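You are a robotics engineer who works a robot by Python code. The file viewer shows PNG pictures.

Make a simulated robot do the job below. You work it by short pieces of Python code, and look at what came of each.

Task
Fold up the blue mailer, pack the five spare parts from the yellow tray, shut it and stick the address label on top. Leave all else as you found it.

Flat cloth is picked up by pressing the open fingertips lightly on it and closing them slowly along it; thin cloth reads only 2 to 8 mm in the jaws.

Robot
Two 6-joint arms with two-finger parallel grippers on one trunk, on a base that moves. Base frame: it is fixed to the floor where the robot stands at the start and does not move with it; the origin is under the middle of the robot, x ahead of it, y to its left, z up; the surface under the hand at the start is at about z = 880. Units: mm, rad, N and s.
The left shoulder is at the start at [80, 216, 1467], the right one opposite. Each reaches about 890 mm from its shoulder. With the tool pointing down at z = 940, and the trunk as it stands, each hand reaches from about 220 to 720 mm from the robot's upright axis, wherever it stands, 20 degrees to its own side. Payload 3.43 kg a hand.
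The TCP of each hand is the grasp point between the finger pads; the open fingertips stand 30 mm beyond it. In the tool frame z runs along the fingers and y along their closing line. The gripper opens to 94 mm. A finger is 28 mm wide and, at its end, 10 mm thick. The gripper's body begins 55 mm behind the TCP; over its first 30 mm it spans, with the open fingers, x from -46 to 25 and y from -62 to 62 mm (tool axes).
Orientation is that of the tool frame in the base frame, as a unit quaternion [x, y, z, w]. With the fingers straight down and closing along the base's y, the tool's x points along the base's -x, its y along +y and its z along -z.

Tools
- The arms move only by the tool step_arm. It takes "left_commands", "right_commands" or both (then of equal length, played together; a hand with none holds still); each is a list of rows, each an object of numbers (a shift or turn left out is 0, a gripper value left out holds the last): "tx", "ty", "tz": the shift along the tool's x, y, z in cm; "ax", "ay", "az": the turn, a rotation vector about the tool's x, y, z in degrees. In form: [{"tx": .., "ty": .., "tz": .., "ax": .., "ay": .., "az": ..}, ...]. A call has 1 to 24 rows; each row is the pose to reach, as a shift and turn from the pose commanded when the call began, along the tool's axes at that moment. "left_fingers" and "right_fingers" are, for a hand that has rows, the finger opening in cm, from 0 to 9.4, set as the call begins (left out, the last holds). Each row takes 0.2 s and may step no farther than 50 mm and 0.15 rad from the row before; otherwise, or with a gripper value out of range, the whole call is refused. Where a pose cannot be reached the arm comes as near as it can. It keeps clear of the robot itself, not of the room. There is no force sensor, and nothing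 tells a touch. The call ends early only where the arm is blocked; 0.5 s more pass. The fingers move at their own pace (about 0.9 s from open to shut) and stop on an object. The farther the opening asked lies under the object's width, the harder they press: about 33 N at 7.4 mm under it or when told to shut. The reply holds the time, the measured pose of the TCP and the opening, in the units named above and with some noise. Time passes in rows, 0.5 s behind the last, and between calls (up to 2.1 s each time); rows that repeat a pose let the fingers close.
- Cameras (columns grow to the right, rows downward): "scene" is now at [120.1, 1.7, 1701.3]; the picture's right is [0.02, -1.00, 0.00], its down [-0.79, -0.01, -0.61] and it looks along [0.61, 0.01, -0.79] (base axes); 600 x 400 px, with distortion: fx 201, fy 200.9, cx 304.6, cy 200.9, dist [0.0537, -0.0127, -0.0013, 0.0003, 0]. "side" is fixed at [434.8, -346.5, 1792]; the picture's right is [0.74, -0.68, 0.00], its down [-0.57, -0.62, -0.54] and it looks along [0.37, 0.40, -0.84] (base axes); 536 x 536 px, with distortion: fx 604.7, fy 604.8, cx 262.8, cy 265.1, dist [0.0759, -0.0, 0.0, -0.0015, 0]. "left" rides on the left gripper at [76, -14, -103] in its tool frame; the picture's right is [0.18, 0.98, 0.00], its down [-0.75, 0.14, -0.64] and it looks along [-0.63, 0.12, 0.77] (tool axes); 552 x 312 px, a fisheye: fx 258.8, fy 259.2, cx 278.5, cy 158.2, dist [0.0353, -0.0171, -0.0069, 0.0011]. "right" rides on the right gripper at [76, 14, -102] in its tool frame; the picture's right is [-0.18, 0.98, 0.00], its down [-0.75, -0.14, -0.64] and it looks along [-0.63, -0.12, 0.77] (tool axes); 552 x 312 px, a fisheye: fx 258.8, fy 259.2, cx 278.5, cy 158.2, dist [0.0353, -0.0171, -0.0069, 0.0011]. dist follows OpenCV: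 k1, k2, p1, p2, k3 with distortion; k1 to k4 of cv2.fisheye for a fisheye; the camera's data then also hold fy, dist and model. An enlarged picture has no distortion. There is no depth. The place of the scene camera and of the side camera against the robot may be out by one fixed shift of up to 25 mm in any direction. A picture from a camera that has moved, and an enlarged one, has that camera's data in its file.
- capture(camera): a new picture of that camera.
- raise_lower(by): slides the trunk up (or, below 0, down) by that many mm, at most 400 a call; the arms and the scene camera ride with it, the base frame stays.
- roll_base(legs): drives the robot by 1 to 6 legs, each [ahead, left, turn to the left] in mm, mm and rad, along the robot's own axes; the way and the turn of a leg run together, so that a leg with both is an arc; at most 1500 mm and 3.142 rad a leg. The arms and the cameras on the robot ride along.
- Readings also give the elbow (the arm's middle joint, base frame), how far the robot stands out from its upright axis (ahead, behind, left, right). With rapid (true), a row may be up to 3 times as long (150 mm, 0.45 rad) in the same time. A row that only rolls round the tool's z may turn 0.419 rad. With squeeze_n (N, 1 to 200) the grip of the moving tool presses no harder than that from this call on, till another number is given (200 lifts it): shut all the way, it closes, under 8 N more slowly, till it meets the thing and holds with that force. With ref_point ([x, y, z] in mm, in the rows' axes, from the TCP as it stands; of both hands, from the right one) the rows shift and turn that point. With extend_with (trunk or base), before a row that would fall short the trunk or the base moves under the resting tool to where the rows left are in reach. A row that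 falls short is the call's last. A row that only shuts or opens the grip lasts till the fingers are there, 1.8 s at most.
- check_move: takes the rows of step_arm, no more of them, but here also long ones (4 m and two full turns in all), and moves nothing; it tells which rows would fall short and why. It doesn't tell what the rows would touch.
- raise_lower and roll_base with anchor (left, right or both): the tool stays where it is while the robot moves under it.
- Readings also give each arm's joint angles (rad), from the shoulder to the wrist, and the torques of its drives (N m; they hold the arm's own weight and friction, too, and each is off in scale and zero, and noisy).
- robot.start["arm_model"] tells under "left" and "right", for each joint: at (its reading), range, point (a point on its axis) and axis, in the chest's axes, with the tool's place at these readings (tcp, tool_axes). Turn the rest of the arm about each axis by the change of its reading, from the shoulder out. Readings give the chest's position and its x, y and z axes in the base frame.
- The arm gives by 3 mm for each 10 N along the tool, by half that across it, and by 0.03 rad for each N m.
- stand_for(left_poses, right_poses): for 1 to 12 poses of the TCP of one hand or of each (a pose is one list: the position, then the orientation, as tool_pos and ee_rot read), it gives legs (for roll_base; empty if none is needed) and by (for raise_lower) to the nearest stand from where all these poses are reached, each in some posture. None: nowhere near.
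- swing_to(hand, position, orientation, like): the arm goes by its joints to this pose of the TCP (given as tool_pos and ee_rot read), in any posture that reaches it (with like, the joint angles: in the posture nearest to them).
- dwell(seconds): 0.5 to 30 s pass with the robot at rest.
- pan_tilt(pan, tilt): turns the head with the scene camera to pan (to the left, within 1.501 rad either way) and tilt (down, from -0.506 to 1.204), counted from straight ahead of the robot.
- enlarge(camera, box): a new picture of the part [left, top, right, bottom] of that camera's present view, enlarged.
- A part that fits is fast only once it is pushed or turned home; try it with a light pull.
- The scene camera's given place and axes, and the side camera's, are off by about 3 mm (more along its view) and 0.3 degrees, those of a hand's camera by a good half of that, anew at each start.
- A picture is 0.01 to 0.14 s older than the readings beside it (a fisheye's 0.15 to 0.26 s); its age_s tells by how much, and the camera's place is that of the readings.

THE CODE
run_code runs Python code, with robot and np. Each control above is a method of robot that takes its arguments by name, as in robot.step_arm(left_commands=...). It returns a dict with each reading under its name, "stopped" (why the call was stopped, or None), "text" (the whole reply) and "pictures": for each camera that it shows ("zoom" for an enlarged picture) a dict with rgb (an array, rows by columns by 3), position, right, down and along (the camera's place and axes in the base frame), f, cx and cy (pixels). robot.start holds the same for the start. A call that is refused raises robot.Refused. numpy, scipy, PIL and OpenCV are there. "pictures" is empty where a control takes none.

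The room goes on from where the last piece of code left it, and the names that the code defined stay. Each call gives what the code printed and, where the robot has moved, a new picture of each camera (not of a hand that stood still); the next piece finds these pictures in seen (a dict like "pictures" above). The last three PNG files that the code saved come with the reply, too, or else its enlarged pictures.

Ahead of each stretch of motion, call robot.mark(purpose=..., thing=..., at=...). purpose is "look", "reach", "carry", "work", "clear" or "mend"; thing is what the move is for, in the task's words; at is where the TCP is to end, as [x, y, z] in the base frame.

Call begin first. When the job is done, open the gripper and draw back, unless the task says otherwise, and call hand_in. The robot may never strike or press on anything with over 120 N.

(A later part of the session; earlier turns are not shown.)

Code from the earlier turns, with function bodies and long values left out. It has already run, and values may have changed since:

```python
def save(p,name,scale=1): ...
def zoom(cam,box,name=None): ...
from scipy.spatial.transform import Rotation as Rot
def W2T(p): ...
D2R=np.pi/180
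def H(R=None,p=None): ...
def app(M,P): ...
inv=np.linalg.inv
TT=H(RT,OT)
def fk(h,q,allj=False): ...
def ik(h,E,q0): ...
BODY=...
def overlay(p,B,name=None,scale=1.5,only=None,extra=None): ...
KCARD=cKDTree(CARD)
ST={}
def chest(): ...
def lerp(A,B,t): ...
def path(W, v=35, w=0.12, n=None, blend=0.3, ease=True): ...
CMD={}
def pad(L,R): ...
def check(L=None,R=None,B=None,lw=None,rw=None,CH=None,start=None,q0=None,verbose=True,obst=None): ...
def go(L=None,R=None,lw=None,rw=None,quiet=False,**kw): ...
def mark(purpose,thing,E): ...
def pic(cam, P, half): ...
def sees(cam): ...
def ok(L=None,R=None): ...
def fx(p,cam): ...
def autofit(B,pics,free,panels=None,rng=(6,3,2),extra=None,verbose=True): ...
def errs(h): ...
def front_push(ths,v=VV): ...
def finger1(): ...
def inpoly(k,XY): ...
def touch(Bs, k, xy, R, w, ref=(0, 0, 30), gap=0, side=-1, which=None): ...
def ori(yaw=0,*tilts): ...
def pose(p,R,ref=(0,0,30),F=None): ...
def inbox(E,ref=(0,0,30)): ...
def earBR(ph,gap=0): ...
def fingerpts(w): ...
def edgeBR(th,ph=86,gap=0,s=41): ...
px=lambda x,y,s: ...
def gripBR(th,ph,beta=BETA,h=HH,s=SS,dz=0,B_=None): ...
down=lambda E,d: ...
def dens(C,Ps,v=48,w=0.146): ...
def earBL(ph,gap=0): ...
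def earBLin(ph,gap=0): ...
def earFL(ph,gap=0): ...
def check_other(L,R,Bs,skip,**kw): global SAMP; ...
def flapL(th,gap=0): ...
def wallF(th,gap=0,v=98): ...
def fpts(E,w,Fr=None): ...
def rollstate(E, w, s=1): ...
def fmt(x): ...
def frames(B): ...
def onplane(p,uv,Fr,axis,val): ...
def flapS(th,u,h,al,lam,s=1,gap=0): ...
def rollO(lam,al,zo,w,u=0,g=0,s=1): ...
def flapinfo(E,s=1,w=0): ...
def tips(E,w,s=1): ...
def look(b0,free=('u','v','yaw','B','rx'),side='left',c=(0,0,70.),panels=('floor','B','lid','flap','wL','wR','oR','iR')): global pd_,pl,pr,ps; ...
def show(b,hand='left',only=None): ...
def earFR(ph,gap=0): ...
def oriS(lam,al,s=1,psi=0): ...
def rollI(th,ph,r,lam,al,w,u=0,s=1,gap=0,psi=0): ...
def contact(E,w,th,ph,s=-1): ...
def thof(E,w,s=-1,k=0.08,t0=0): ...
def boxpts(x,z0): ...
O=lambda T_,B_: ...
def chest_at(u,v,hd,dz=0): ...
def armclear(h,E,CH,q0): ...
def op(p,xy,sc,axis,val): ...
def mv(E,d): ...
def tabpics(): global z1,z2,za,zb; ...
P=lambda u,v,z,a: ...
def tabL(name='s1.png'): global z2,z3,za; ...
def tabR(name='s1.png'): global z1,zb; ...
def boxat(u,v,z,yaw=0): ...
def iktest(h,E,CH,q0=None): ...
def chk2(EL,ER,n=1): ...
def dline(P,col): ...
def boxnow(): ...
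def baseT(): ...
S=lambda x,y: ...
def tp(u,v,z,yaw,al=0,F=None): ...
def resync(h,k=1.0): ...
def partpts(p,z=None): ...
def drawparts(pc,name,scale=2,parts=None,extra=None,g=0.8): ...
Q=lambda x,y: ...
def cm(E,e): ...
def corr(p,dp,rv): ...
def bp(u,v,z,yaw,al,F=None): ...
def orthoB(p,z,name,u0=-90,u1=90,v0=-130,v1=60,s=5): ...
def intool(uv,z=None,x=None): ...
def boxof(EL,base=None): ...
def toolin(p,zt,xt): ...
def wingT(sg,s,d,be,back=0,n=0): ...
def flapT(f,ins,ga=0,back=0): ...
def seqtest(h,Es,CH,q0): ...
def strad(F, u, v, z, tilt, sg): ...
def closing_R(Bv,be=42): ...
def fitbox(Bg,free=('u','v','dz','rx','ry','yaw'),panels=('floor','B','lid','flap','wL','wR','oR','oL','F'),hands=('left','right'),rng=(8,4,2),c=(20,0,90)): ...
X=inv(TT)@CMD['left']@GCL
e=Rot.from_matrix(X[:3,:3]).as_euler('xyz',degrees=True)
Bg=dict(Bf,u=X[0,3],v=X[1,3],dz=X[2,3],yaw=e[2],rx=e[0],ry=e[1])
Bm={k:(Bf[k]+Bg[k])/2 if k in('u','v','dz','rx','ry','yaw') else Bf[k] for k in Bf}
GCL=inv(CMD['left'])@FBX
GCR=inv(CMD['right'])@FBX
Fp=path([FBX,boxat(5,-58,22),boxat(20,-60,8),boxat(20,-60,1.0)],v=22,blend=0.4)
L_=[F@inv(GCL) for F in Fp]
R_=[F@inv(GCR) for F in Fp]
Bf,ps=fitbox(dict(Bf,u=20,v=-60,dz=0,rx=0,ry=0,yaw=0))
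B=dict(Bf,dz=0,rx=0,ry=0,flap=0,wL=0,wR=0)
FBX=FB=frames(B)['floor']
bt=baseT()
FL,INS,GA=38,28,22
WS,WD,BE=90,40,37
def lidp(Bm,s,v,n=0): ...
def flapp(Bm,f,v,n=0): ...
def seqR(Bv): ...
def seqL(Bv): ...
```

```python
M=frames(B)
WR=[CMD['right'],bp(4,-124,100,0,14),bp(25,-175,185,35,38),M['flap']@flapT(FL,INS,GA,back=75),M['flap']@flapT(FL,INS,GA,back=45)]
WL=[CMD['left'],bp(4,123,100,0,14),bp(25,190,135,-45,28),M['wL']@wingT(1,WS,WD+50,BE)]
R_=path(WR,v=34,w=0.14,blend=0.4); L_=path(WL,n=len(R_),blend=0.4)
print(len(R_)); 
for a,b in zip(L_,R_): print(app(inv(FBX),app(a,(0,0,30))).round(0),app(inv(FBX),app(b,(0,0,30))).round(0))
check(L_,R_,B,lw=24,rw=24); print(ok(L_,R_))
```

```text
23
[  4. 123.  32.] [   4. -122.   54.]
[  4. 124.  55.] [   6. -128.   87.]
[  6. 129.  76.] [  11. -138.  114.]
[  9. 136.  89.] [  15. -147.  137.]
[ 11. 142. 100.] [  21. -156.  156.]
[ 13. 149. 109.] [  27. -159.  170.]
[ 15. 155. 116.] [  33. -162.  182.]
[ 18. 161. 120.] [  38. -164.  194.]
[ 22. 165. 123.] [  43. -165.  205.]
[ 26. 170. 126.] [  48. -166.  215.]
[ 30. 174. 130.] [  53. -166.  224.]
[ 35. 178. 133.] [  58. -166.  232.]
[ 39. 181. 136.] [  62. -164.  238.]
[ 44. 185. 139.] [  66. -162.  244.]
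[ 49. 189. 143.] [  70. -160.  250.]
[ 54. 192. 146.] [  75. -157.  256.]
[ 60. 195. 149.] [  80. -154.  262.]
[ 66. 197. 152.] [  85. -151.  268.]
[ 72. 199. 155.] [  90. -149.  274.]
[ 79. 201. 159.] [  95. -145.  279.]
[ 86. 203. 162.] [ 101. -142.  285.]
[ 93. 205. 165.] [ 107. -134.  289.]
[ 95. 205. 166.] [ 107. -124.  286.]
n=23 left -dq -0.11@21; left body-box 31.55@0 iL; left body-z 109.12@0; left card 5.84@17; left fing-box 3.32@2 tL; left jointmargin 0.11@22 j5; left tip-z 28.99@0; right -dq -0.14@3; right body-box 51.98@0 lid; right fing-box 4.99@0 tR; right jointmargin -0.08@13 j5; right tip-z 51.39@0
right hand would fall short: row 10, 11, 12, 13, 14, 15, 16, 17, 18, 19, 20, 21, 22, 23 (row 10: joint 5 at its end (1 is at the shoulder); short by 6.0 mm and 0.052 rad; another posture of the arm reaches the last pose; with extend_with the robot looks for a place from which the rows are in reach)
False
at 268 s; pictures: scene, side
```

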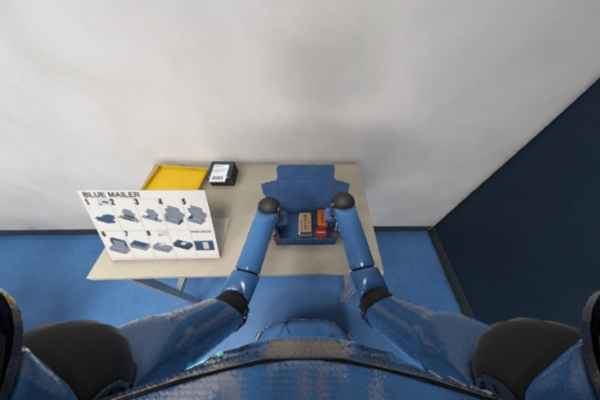

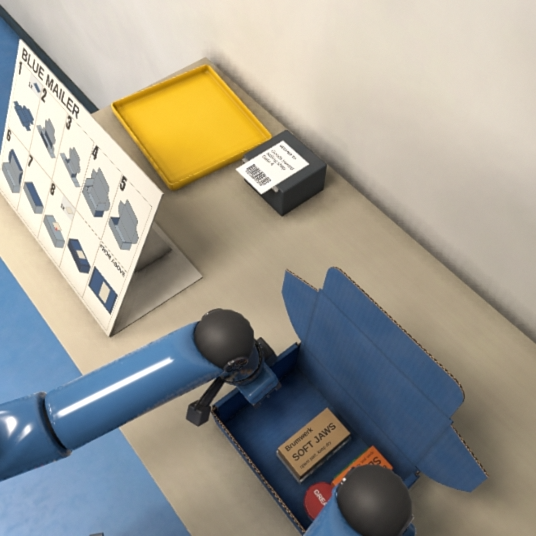

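```python
CH=chest()
def solve(h,Es,q0=None):
    q=np.array(ST[h+'_joint angles'] if q0 is None else q0); prev=None; Q=[]
    for E in Es:
        for X in ([E] if prev is None else path([prev,E],v=30,w=0.12)): q=ik(h,inv(CH)@X,q)[0]
        prev=E; Q.append(np.array(q))
    return Q
def jpath(h,Ea,qa,Eb,qb,ts):
    out=[]
    Da=Ea@inv(CH@fk(h,qa)); Db=Eb@inv(CH@fk(h,qb))
    for t in ts: out.append(CH@fk(h,qa+(qb-qa)*t))
    return out
E1=bp(4,-124,100,0,16); E3=M['flap']@flapT(FL,INS,GA,back=70); E4=M['flap']@flapT(FL,INS,GA,back=45)
q1,_,q3=solve('right',[E1,bp(25,-175,185,35,55),E3]); print(q1.round(2),q3.round(2))
J=jpath('right',E1,q1,E3,q3,np.linspace(0,1,7)[1:-1])
for E in J: print(app(inv(FBX),app(E,(0,0,30))).round(0),(inv(FBX)@E)[:3,2].round(2))
WR=[CMD['right'],E1]+J+[E3,E4]
R_=path(WR,v=36,w=0.14,blend=0.4)
WL=[CMD['left'],bp(6,123,100,0,14),bp(52,140,138,-85,36),bp(66,192,152,-90,37),M['wL']@wingT(1,WS,WD+47,BE)]
L_=path(WL,n=len(R_),blend=0.4)
print(len(R_)); 
for a,b in zip(L_,R_): print(app(inv(FBX),app(a,(0,0,30))).round(0),app(inv(FBX),app(b,(0,0,30))).round(0))
check(L_,R_,B,lw=24,rw=24); print(ok(L_,R_))
```

```text
[-0.2   0.18  0.    1.78 -0.05 -1.69  0.18] [ 0.26  0.79  0.    0.98  1.23 -1.93  1.75]
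[  23. -109.  100.] [ 0.18  0.18 -0.97]
[ 41. -99. 115.] [ 0.09  0.36 -0.93]
[ 60. -97. 143.] [ 0.03  0.54 -0.84]
[  78. -103.  184.] [-0.01  0.7  -0.72]
[  94. -120.  235.] [-0.03  0.83 -0.56]
18
[  4. 123.  37.] [   4. -122.   55.]
[  8. 123.  66.] [   8. -120.   88.]
[ 12. 125.  80.] [  15. -115.  100.]
[ 16. 126.  90.] [  21. -111.  102.]
[ 21. 127.  98.] [  28. -106.  105.]
[ 24. 128. 106.] [  35. -103.  111.]
[ 28. 129. 113.] [  42. -100.  119.]
[ 32. 130. 118.] [ 49. -98. 127.]
[ 35. 132. 121.] [ 56. -98. 139.]
[ 39. 135. 124.] [ 63. -99. 152.]
[ 42. 139. 127.] [  70. -100.  166.]
[ 46. 143. 131.] [  76. -104.  183.]
[ 49. 148. 135.] [  83. -109.  201.]
[ 53. 153. 138.] [  89. -116.  222.]
[ 56. 160. 142.] [  95. -125.  244.]
[ 65. 178. 149.] [ 101. -134.  267.]
[ 85. 199. 161.] [ 107. -136.  288.]
[ 95. 202. 166.] [ 107. -124.  286.]
n=18 left -dq -0.18@16; left body-box 13.19@9 wL; left body-z 114.24@0; left card 27.11@16; left fing-box 1.59@15 wL; left jointmargin 0.11@17 j5; left tip-z 34.13@0; right -dq -0.11@16; right body-box 1.2@9 flap; right fing-box 0.2@11 lid; right jointmargin 0.09@15 j5; right tip-z 52.3@0
True
at 268 s; pictures: scene, side
```

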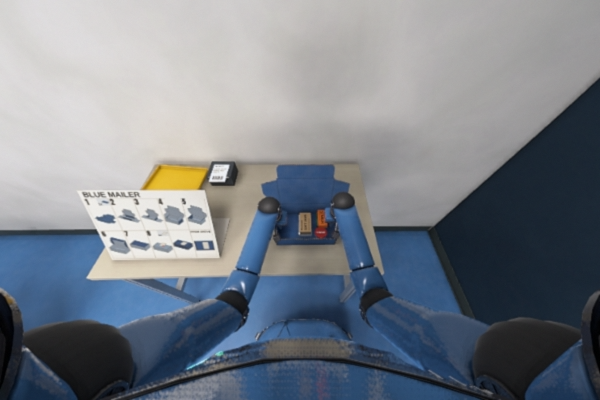

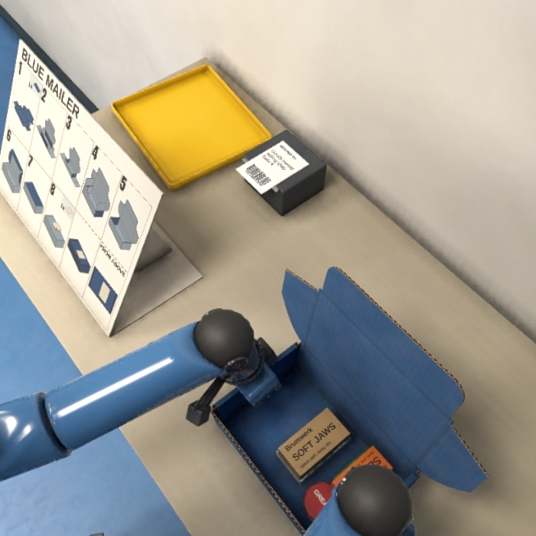

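```python
def withtip(E,p,extra=0):
    Rm=Rot.from_rotvec(FBX[:3,1]*(-extra*D2R)).as_matrix()@E[:3,:3]
    return H(Rm,app(FBX,p)-30*Rm[:,2])
WR=[CMD['right'],E1]+[withtip(E,p,x) for E,p,x in zip(J,[(10,-128,118),(20,-132,142),(34,-134,175),(50,-136,215),(72,-142,262)],[4,8,10,10,8])]+[E3,E4]
R_=path(WR,v=36,w=0.14,blend=0.4)
WL=[CMD['left'],bp(6,123,100,0,14),bp(40,135,135,-88,34),bp(52,197,150,-92,35),M['wL']@wingT(1,WS,WD+47,BE)]
L_=path(WL,n=len(R_),blend=0.35)
print(len(R_)); 
for a,b in zip(L_,R_):
    bp_=app(a,BODY['left']); d,i=KCARD.query(bp_); j=d.argmin()
    print(app(inv(FBX),app(a,(0,0,30))).round(0),app(inv(FBX),app(b,(0,0,30))).round(0),round(d[j]),W2T(bp_[j]).round(0),W2T(KCARD.data[i[j]]).round(0))
check(L_,R_,B,lw=24,rw=24); print(ok(L_,R_))
```

```text
19
[  4. 123.  37.] [   4. -122.   55.] 170 [-11. 124. 178.] [-10. 294. 181.]
[  7. 123.  67.] [   5. -124.   89.] 167 [-23. 128. 172.] [-17. 294. 169.]
[ 10. 124.  82.] [   7. -126.  110.] 159 [-18. 136. 199.] [ -3. 294. 193.]
[ 14. 125.  91.] [  10. -128.  118.] 150 [-14. 145. 220.] [  7. 294. 211.]
[ 17. 125.  99.] [  13. -129.  126.] 142 [ -4. 153. 225.] [ 11. 294. 217.]
[ 20. 126. 106.] [  17. -131.  135.] 134 [  6. 160. 230.] [ 14. 294. 223.]
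[ 22. 126. 111.] [  22. -132.  146.] 128 [ 17. 166. 233.] [ 17. 294. 229.]
[ 25. 127. 115.] [  26. -133.  157.] 123 [ 28. 171. 234.] [ 21. 294. 235.]
[ 27. 128. 118.] [  32. -134.  171.] 118 [  3. 192. 315.] [ 38. 294. 265.]
[ 30. 129. 121.] [  38. -134.  185.] 105 [-20. 193. 222.] [  7. 294. 211.]
[ 32. 132. 124.] [  44. -135.  199.] 91 [ -5. 205. 222.] [  7. 294. 211.]
[ 35. 136. 127.] [  50. -137.  215.] 76 [-11. 219. 206.] [  0. 294. 199.]
[ 37. 140. 130.] [  58. -138.  231.] 62 [ -3. 232. 209.] [  4. 294. 205.]
[ 40. 146. 133.] [  66. -140.  247.] 50 [ 15. 244. 208.] [  7. 294. 211.]
[ 42. 152. 137.] [  75. -142.  260.] 41 [ 27. 256. 214.] [ 14. 294. 223.]
[ 45. 163. 142.] [  85. -144.  273.] 36 [ 34. 263. 221.] [ 17. 294. 229.]
[ 58. 188. 151.] [  95. -144.  283.] 28 [ 48. 282. 231.] [ 24. 294. 241.]
[ 84. 201. 162.] [ 106. -136.  289.] 44 [ 72. 287. 238.] [ 35. 294. 259.]
[ 95. 202. 166.] [ 107. -124.  286.] 52 [ 62. 249. 272.] [ 38. 294. 265.]
n=19 left -dq -0.19@17; left body-box 12.7@10 wL; left body-z 114.1@0; left card 28.21@16; left fing-box 5.54@0 oL; left jointmargin 0.09@16 j5; left tip-z 33.99@0; right -dq -0.11@17; right body-box 39.68@5 lid; right fing-box 5.04@0 oR; right jointmargin 0.06@14 j5; right tip-z 51.93@0
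True
at 268 s; pictures: scene, side
```

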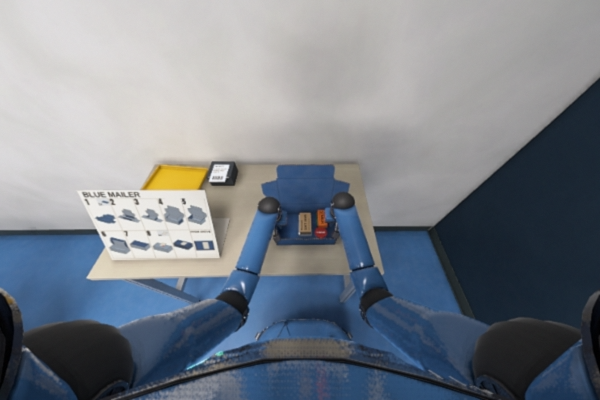

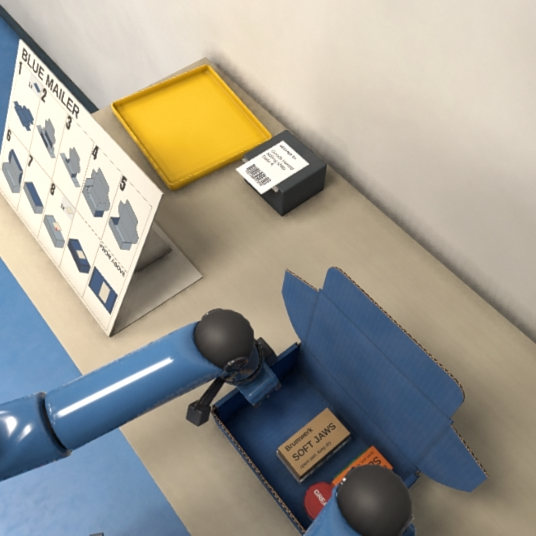

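```python
WL=[CMD['left'],bp(6,123,100,0,14),bp(38,135,130,-90,32),bp(50,208,142,-94,33),M['wL']@wingT(1,WS,WD+50,BE)]
L_=path(WL,n=len(R_)+1,blend=0.3)
def fine(Es,h,k=3):
    Es=[CMD[h]]+list(Es); return [lerp(a,b,t) for a,b in zip(Es,Es[1:]) for t in np.linspace(0,1,k+1)[1:]]
L_,R2,n=pad(L_,R_)
check(fine(L_,'left')[12:],fine(R2,'right')[12:],B,lw=24,rw=24,start={'left':fine(L_,'left')[11],'right':fine(R2,'right')[11]}); print(ok(L_,R2))
print([app(inv(FBX),app(a,(0,0,30))).round(0).tolist() for a in L_[-7:]])
print([round(np.linalg.norm(Rot.from_matrix(a[:3,:3].T@b[:3,:3]).as_rotvec()),2) for a,b in zip(L_,L_[1:])])
```

```text
n=48 left -dq -0.32@0; left body-box 8.83@24 wL; left card 24.22@41; left fing-box 11.37@43 wL; left jointmargin 0.08@41 j5; left tip-z 90.26@0; right -dq -0.23@0; right body-box 39.19@6 lid; right fing-box 20.64@47 flap; right jointmargin 0.06@32 j5; right tip-z 113.38@0
True
[[36.0, 141.0, 126.0], [38.0, 147.0, 129.0], [41.0, 155.0, 132.0], [45.0, 175.0, 137.0], [58.0, 200.0, 146.0], [84.0, 206.0, 160.0], [95.0, 205.0, 166.0]]
[np.float64(0.04), np.float64(0.11), np.float64(0.11), np.float64(0.11), np.float64(0.11), np.float64(0.11), np.float64(0.11), np.float64(0.11), np.float64(0.11), np.float64(0.11), np.float64(0.11), np.float64(0.11), np.float64(0.11), np.float64(0.11), np.float64(0.11), np.float64(0.09), np.float64(0.03), np.float64(0.07), np.float64(0.03)]
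at 268 s; pictures: scene, side
```

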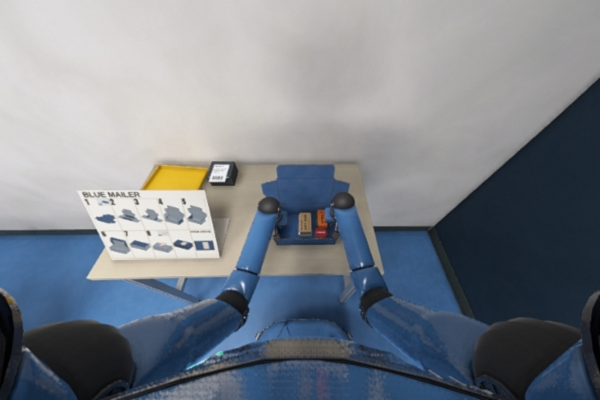

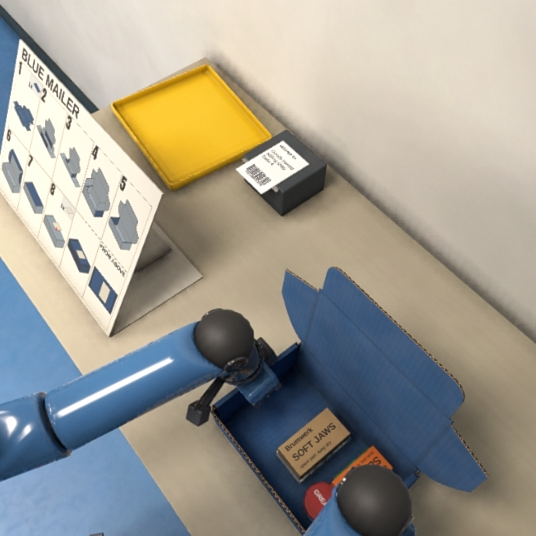

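```python
mark('clear','blue mailer',L_[2])
go([CMD['left']],[CMD['right']],lw=24,rw=24,quiet=True)
mark('reach','blue mailer',M['flap']@flapT(FL,INS,GA))
go(L_,R2)
print(errs('left'),errs('right'))
Bf,ps=fitbox(B,free=('u','v','yaw','dz','B','lid','flap','wL','wR','F')); overlay(ps[0],Bf,'a.png',2); overlay(ps[1],Bf,'b.png',2); overlay(ps[2],Bf,'c.png',1.5)
```

```text
left tip [113.2 146.7 163.6] err [-1.2  1.9 -2.4] rot err [-0.44  0.12 -0.34] w 24.2 tq [-0.44, 17.88, 0.11, 7.18, 0.63, 0.21, -0.17]
right tip [ 128.9 -186.9  283. ] err [ 1.9 -2.2 -2.5] rot err [0.22 0.12 0.24] w 24.1 tq [-0.78, 21.65, -0.74, 6.29, 0.88, 0.12, 0.02]
[[-0.391  1.606 -3.496]
 [-1.014 -0.14  -3.254]
 [-1.058  2.069 -2.592]] [[ 1.379 -2.292 -3.437]
 [ 0.425 -2.7   -2.416]
 [ 2.026 -2.248 -2.652]]
{'u': (19.35, 0.1), 'v': (-61.29, 0.1), 'yaw': (0.2, 0.1), 'dz': (0.63, 0.2), 'B': (84.69, 0.3), 'lid': (-0.21, 0.4), 'flap': (-0.55, 0.5), 'wL': (-0.99, 0.5), 'wR': (-1.49, 0.6), 'F': (85.64, 0.3)} n 747 med 0.5
at 274 s; pictures: scene, right, left, side, a.png, b.png, c.png
```

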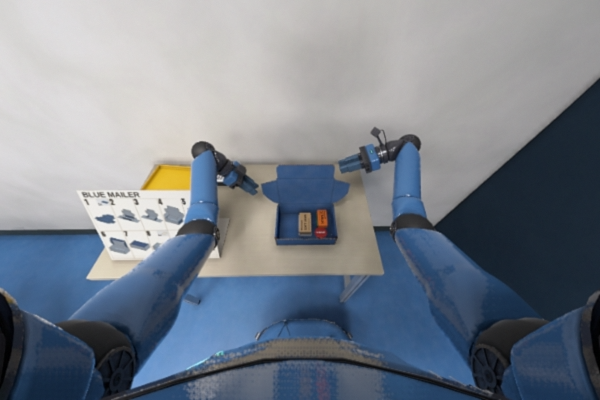

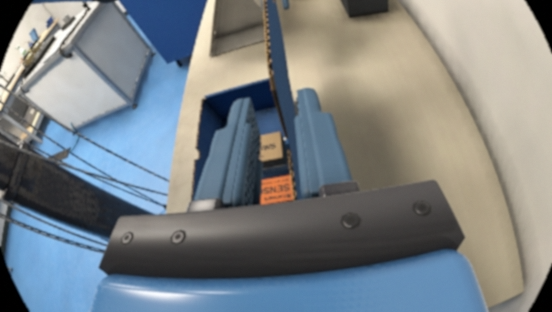

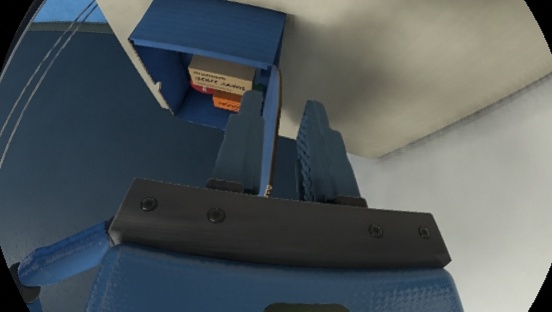

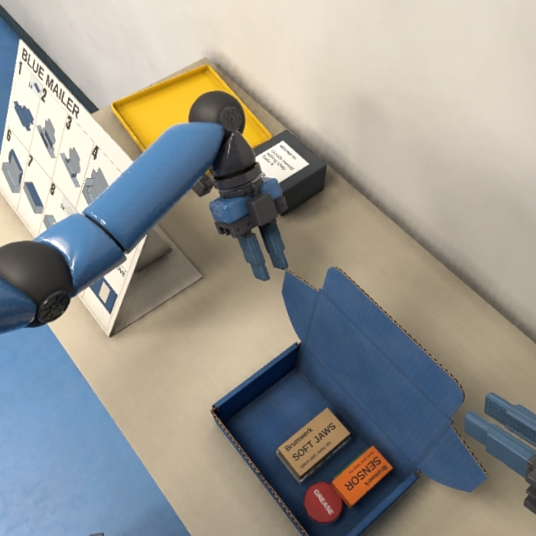

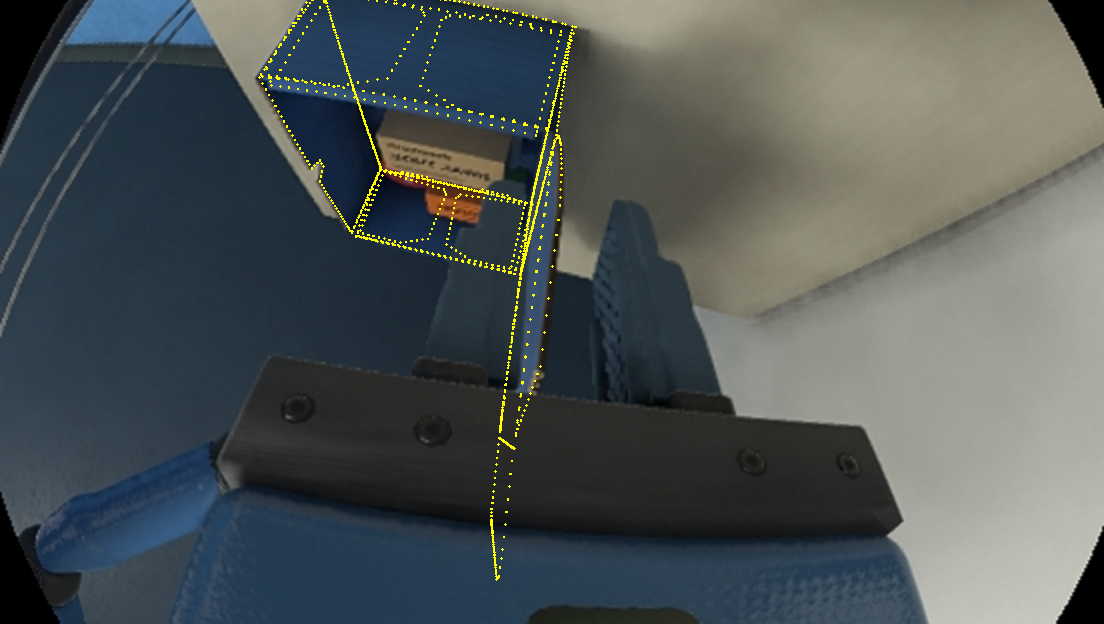

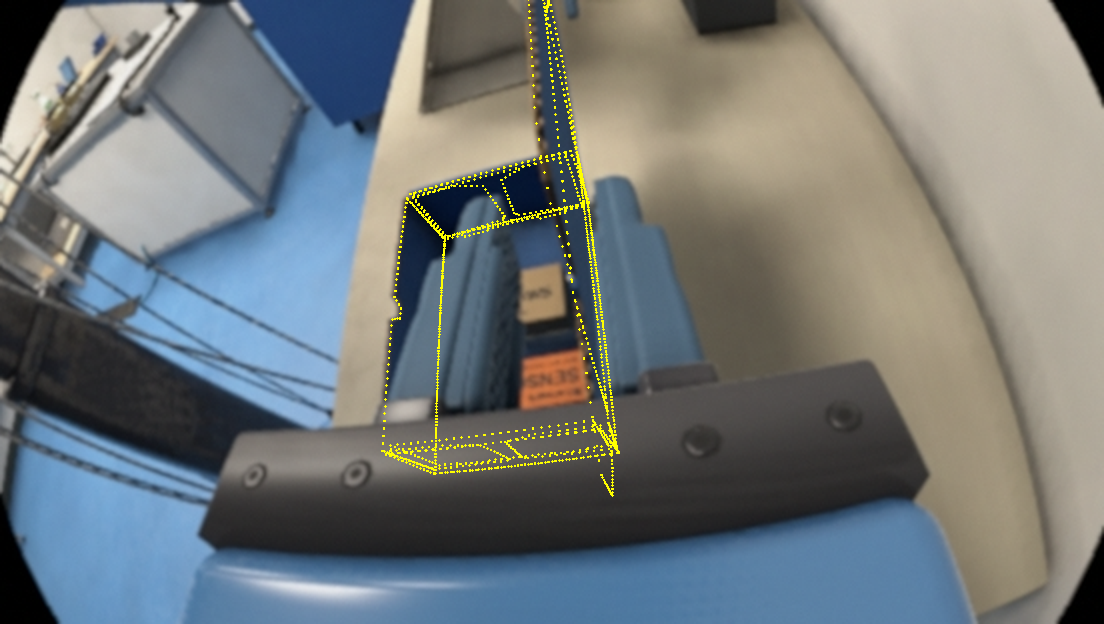

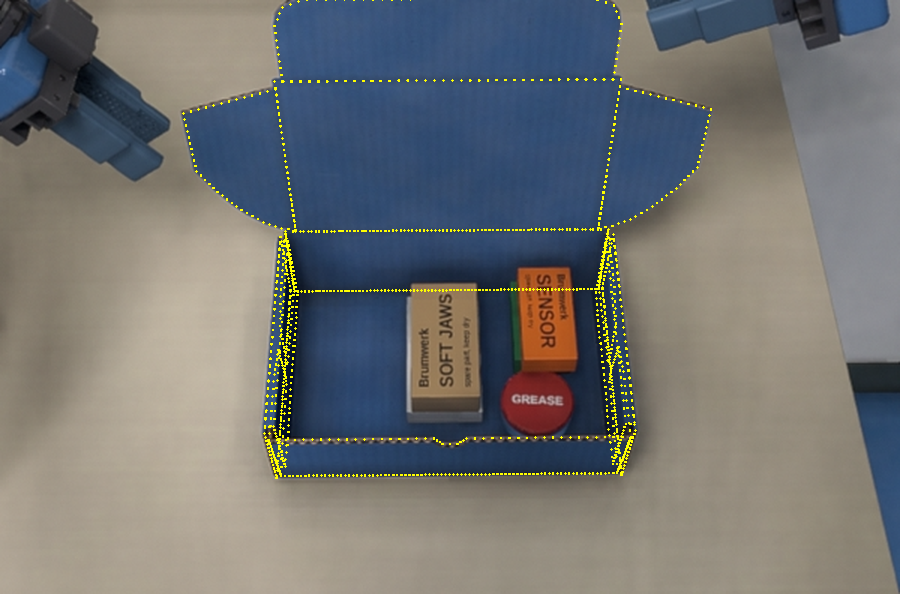

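```python
B=dict(Bf,dz=0.3,rx=0,ry=0,flap=0,wL=0,wR=0,lid=-0.3); M=frames(B); FBX=FB=M['floor']
eR=np.array([1.2,-2.2,-2.6])
Ep=cm(M['flap']@flapT(FL,INS,GA),eR)
mark('reach','blue mailer',Ep)
go(None,path([CMD['right'],Ep],v=18),quiet=True)
print(errs('right'))
go(None,[CMD['right']],rw=0)
angs=[3,9,16,23.5,31,38.5,46,53.5,61,68.5,76,83.5,91,98,103,105]
Bs=[dict(B,flap=a) for a in angs]
R_=[cm(frames(b)['flap']@flapT(FL,INS,GA),eR) for b in Bs]
check_other(None,R_,Bs,['flap'],rw=7); print(ok(None,R_))
hr=fx(sees('right'),'right'); overlay(hr,B,'a.png',2)
```

```text
[[ 1.68  -0.537 -3.634]
 [ 0.766 -2.54  -2.684]
 [ 0.84  -2.388 -4.204]]
left tip [115.4 145.8 162.5] err [ 1.   1.  -3.5] rot err [-0.43  0.44 -0.24] w 24.2 tq [0.45, 18.35, 0.87, 7.36, 0.73, 0.23, -0.26]
right tip [ 124.8 -143.4  267.1] err [ 1.  -2.3 -4.6] rot err [0.06 0.14 0.17] w 6.1 tq [-0.5, 22.03, 0.17, 5.94, 0.84, 0.02, -0.08]
n=16 left -dq -0.03@0; left body-box 71.65@0 wL; left card 30.33@15; left fing-box 18.9@15 wL; left jointmargin 0.1@0 j5; right -dq -0.18@12; right body-box 11.74@15 wR; right fing-box 23.37@15 lid; right jointmargin 0.19@0 j5
True
at 276 s; pictures: scene, right, side, a.png
```

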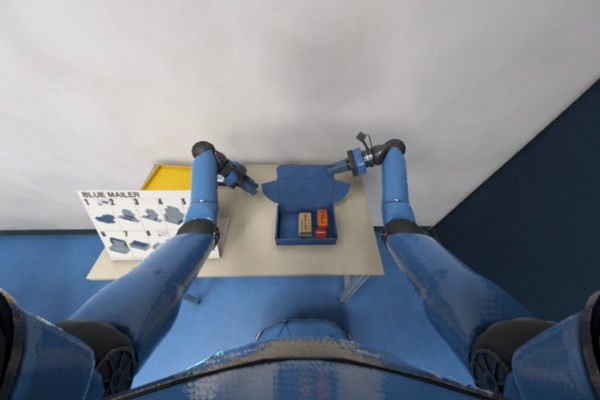

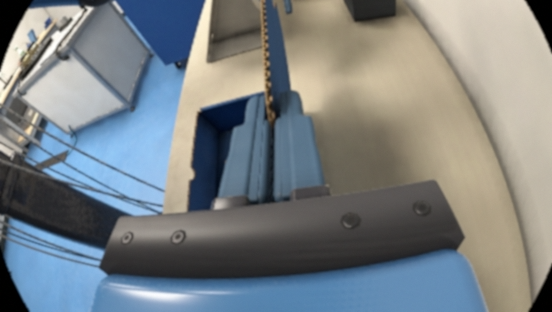

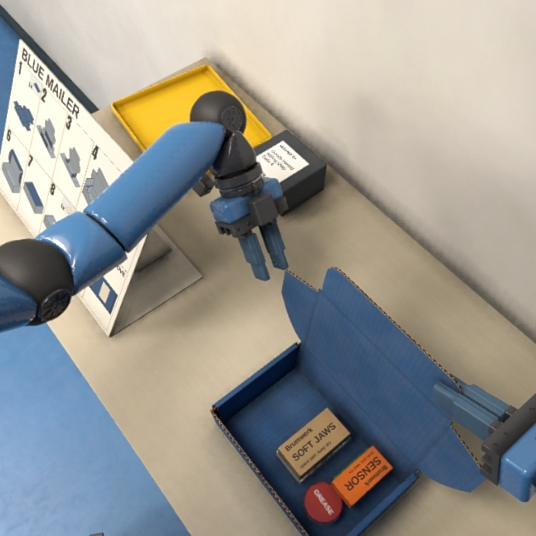

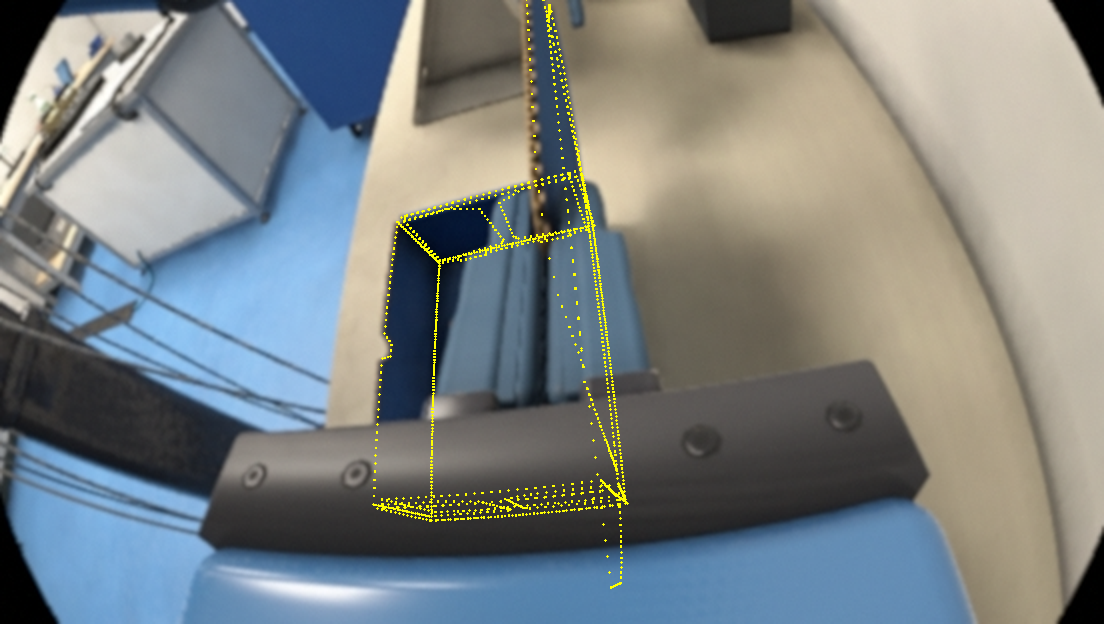

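```python
eR=np.array([1.1,-2.2,-3.1]); FL=37.4
R_=[cm(frames(b)['flap']@flapT(FL,INS,GA),eR) for b in Bs]
mark('work','blue mailer',R_[-1])
go(None,R_)
print(errs('right'))
Bf,ps=fitbox(dict(B,flap=103),free=('u','v','yaw','dz','rx','B','lid','flap')); overlay(ps[0],Bf,'a.png',2); overlay(ps[3],Bf,'b.png',1.5); overlay(ps[2],Bf,'c.png',1.5)
```

```text
left tip [114.9 145.5 162.8] err [ 0.5  0.7 -3.3] rot err [-0.41  0.4  -0.25] w 24.2 tq [0.39, 17.55, 0.53, 7.14, 0.68, 0.2, -0.28]
right tip [  82.6 -143.8  228. ] err [-0.7 -2.7 -0.3] rot err [ 0.3  -0.21 -0.21] w 6.1 tq [-1.08, 14.14, -0.09, 5.16, 0.43, 0.03, -0.12]
[[-0.5   -1.319 -2.296]
 [-0.262 -0.73  -2.147]
 [-0.805 -2.608 -0.443]]
{'u': (21.76, 0.1), 'v': (-61.4, 0.2), 'yaw': (0.26, 0.1), 'dz': (-0.09, 0.2), 'rx': (-0.21, 0.1), 'B': (84.65, 0.3), 'lid': (0.05, 0.4), 'flap': (103.8, 4.0)} n 783 med 0.45
at 279 s; pictures: scene, right, side, a.png, b.png, c.png
```

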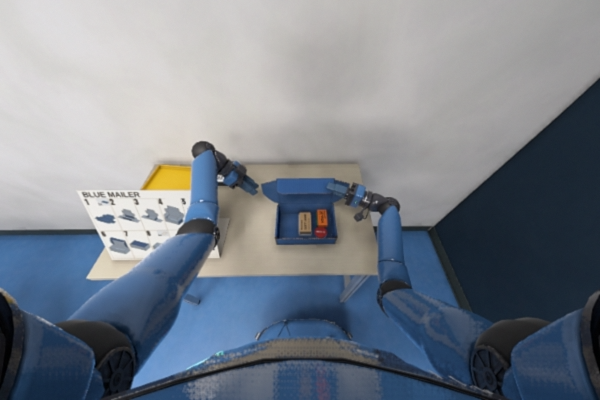

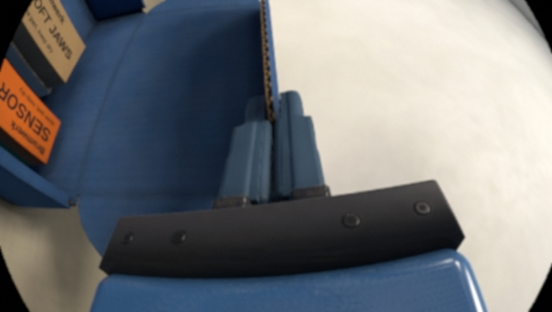

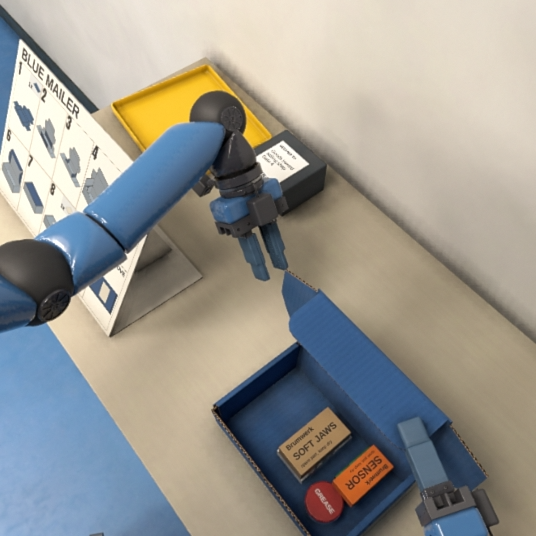

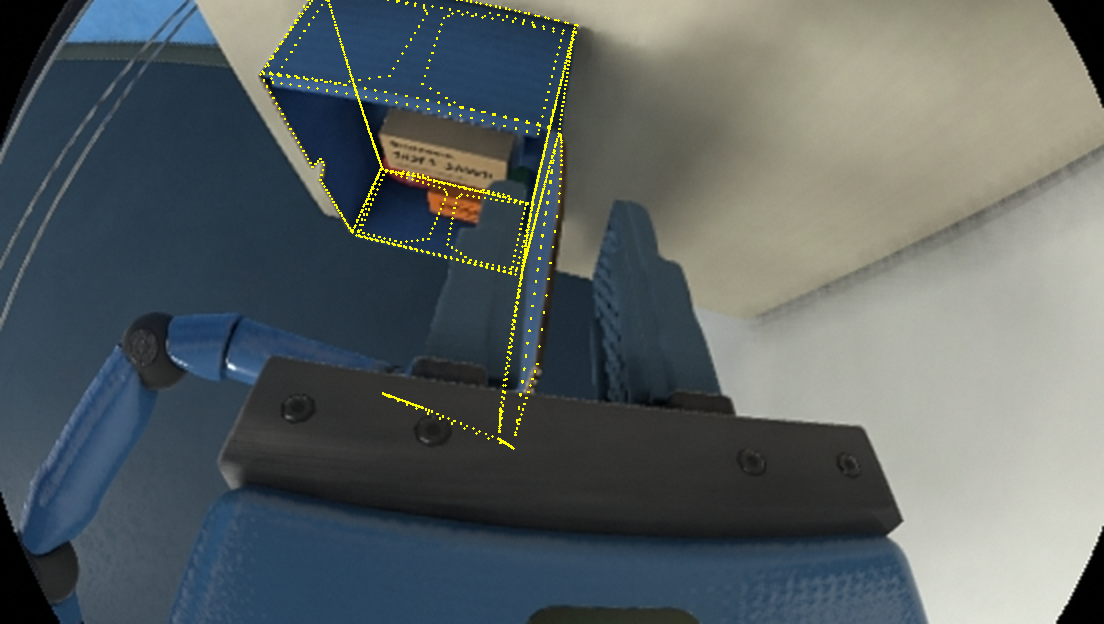

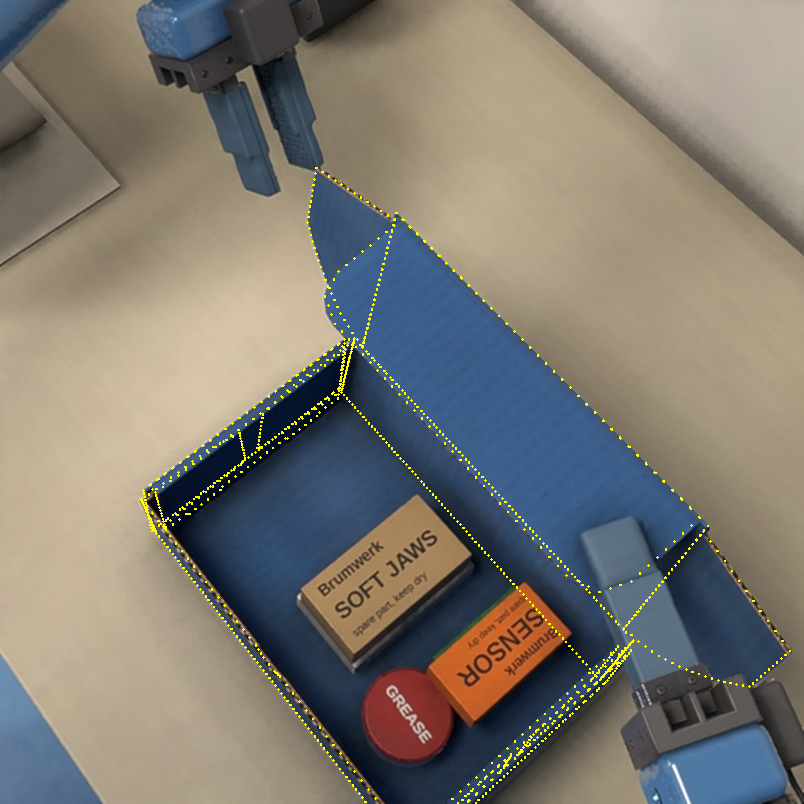

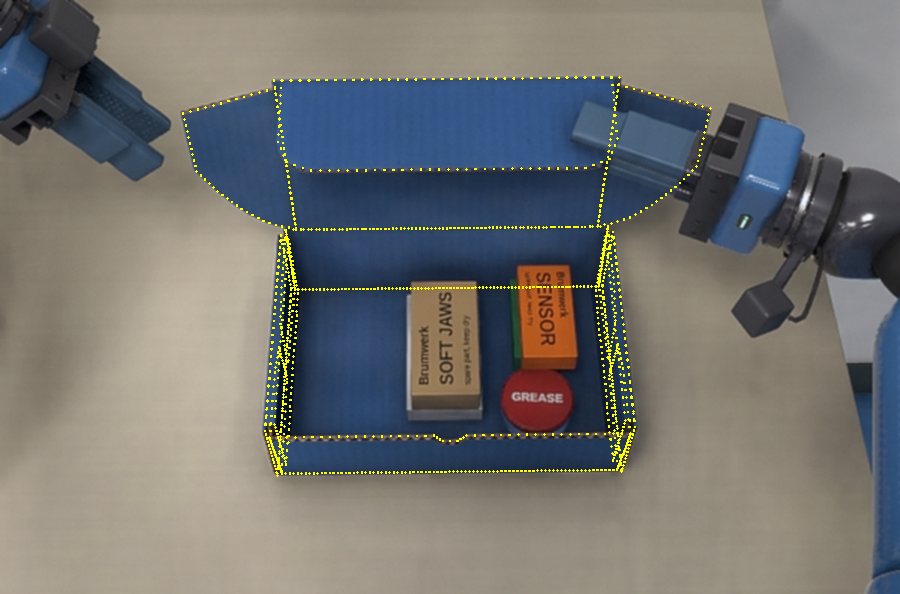

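```python
B=dict(Bf,dz=0.2,rx=0,lid=-0.2,flap=54); M=frames(B); FBX=FB=M['floor']
Ea=CMD['right']
def shift(E,d): return H(None,FBX[:3,:3]@np.array(d,float))@E
Eb=shift(Ea@H(None,[0,0,-48]),(0,0,16))
Eh=cm(M['wR']@wingT(-1,WS,WD+50,BE),(0.5,-1.5,-2.8))
Ec=withtip(lerp(Eb,Eh,0.55),(48,-190,205))
Ed=withtip(lerp(Eb,Eh,0.9),(66,-214,172))
R_=path([Ea,Eb,Ec,Ed,Eh],v=28,w=0.135,blend=0.35)
print(len(R_),[app(inv(FBX),app(a,(0,0,30))).round(0).tolist() for a in R_])
f_=fine(R_,'right')
check(None,f_[6:],B,rw=60,start={'right':f_[5],'left':CMD['left']})
check(None,f_[9:],B,rw=24,start={'right':f_[8],'left':CMD['left']}); print(ok(None,R_))
```

```text
16 [[56.0, -93.0, 232.0], [49.0, -116.0, 235.0], [46.0, -131.0, 232.0], [45.0, -143.0, 229.0], [45.0, -154.0, 225.0], [45.0, -162.0, 220.0], [46.0, -169.0, 215.0], [48.0, -177.0, 209.0], [50.0, -184.0, 204.0], [52.0, -191.0, 198.0], [54.0, -198.0, 192.0], [58.0, -204.0, 185.0], [64.0, -207.0, 179.0], [73.0, -209.0, 174.0], [87.0, -207.0, 170.0], [95.0, -204.0, 169.0]]
n=42 left -dq -0.03@0; left body-box 71.59@0 wL; left card 30.37@0; left fing-box 18.09@0 wL; left jointmargin 0.1@0 j5; right -dq -0.17@0; right body-box 42.22@0 wR; right fing-box 13.47@18 wR; right jointmargin 0.01@30 j5
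n=39 left -dq -0.03@0; left body-box 71.59@0 wL; left card 30.37@0; left fing-box 18.09@0 wL; left jointmargin 0.1@0 j5; right -dq -0.27@0; right body-box 54.08@0 wR; right fing-box 16.06@36 wR; right jointmargin 0.01@27 j5
True
at 279 s; pictures: scene, side
```

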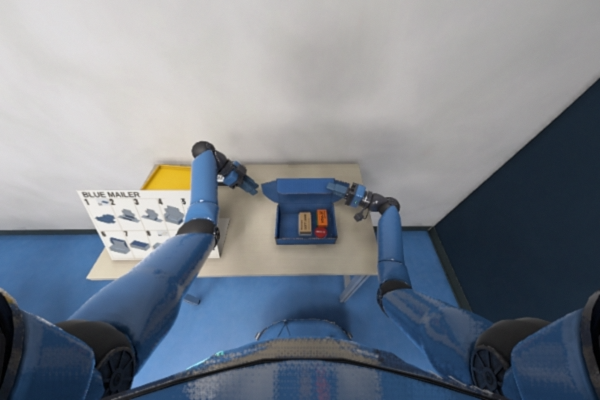

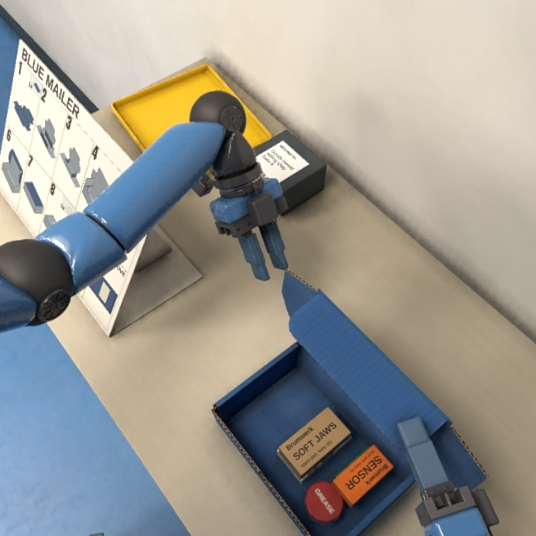

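```python
Ec=withtip(lerp(Eb,Eh,0.55),(48,-190,203),7); Ed=withtip(lerp(Eb,Eh,0.9),(68,-214,170),5)
Ea2=shift(Ea,(0,0,6))
R_=path([Ea2,Eb,Ec,Ed,Eh],v=28,w=0.135,blend=0.35)
check(None,R_[3:],B,rw=24,start={'right':R_[2],'left':CMD['left']})
mark('clear','blue mailer',Eb)
go(None,[Ea,Ea,Ea,Ea2,Ea2]+R_[:3],rw=60,quiet=True)
mark('reach','blue mailer',M['wR']@wingT(-1,WS,WD,BE))
go(None,R_[3:],rw=24)
print(errs('left'),errs('right'))
Bf,ps=fitbox(B,free=('u','v','yaw','dz','B','lid','flap','wL','wR'),rng=(12,8,4,2)); overlay(ps[1],Bf,'a.png',2); overlay(ps[3],Bf,'b.png',1.5); overlay(ps[2],Bf,'c.png',1.5)
```

```text
n=13 left -dq -0.03@0; left body-box 71.59@0 wL; left card 30.37@0; left fing-box 18.09@0 wL; left jointmargin 0.1@0 j5; right -dq -0.3@0; right body-box 60.04@0 wR; right fing-box 16.45@11 wR; right jointmargin 0.04@8 j5
left tip [115.6 146.2 162.3] err [ 1.2  1.4 -3.7] rot err [-0.44  0.44 -0.24] w 24.2 tq [0.31, 17.68, 0.91, 6.76, 0.7, 0.16, -0.29]
right tip [ 116.  -265.1  167.9] err [-1.5 -0.1 -1.1] rot err [0.29 0.05 0.24] w 23.5 tq [-0.44, 21.62, -0.32, 6.49, 0.41, -0.27, -0.12]
[[ 1.379  0.735 -3.396]
 [ 0.175  1.983 -3.932]
 [ 1.48   1.574 -3.856]] [[ 1.066 -0.202 -2.995]
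 [-0.73   0.708 -3.527]
 [-1.392 -0.214 -1.205]]
{'u': (22.32, 0.1), 'v': (-61.32, 0.1), 'yaw': (0.46, 0.1), 'dz': (-1.68, 0.2), 'B': (83.59, 0.3), 'lid': (1.45, 0.4), 'flap': (42.99, 0.7), 'wL': (0.63, 0.4), 'wR': (1.82, 0.5)} n 669 med 0.41
at 285 s; pictures: scene, right, side, a.png, b.png, c.png
```

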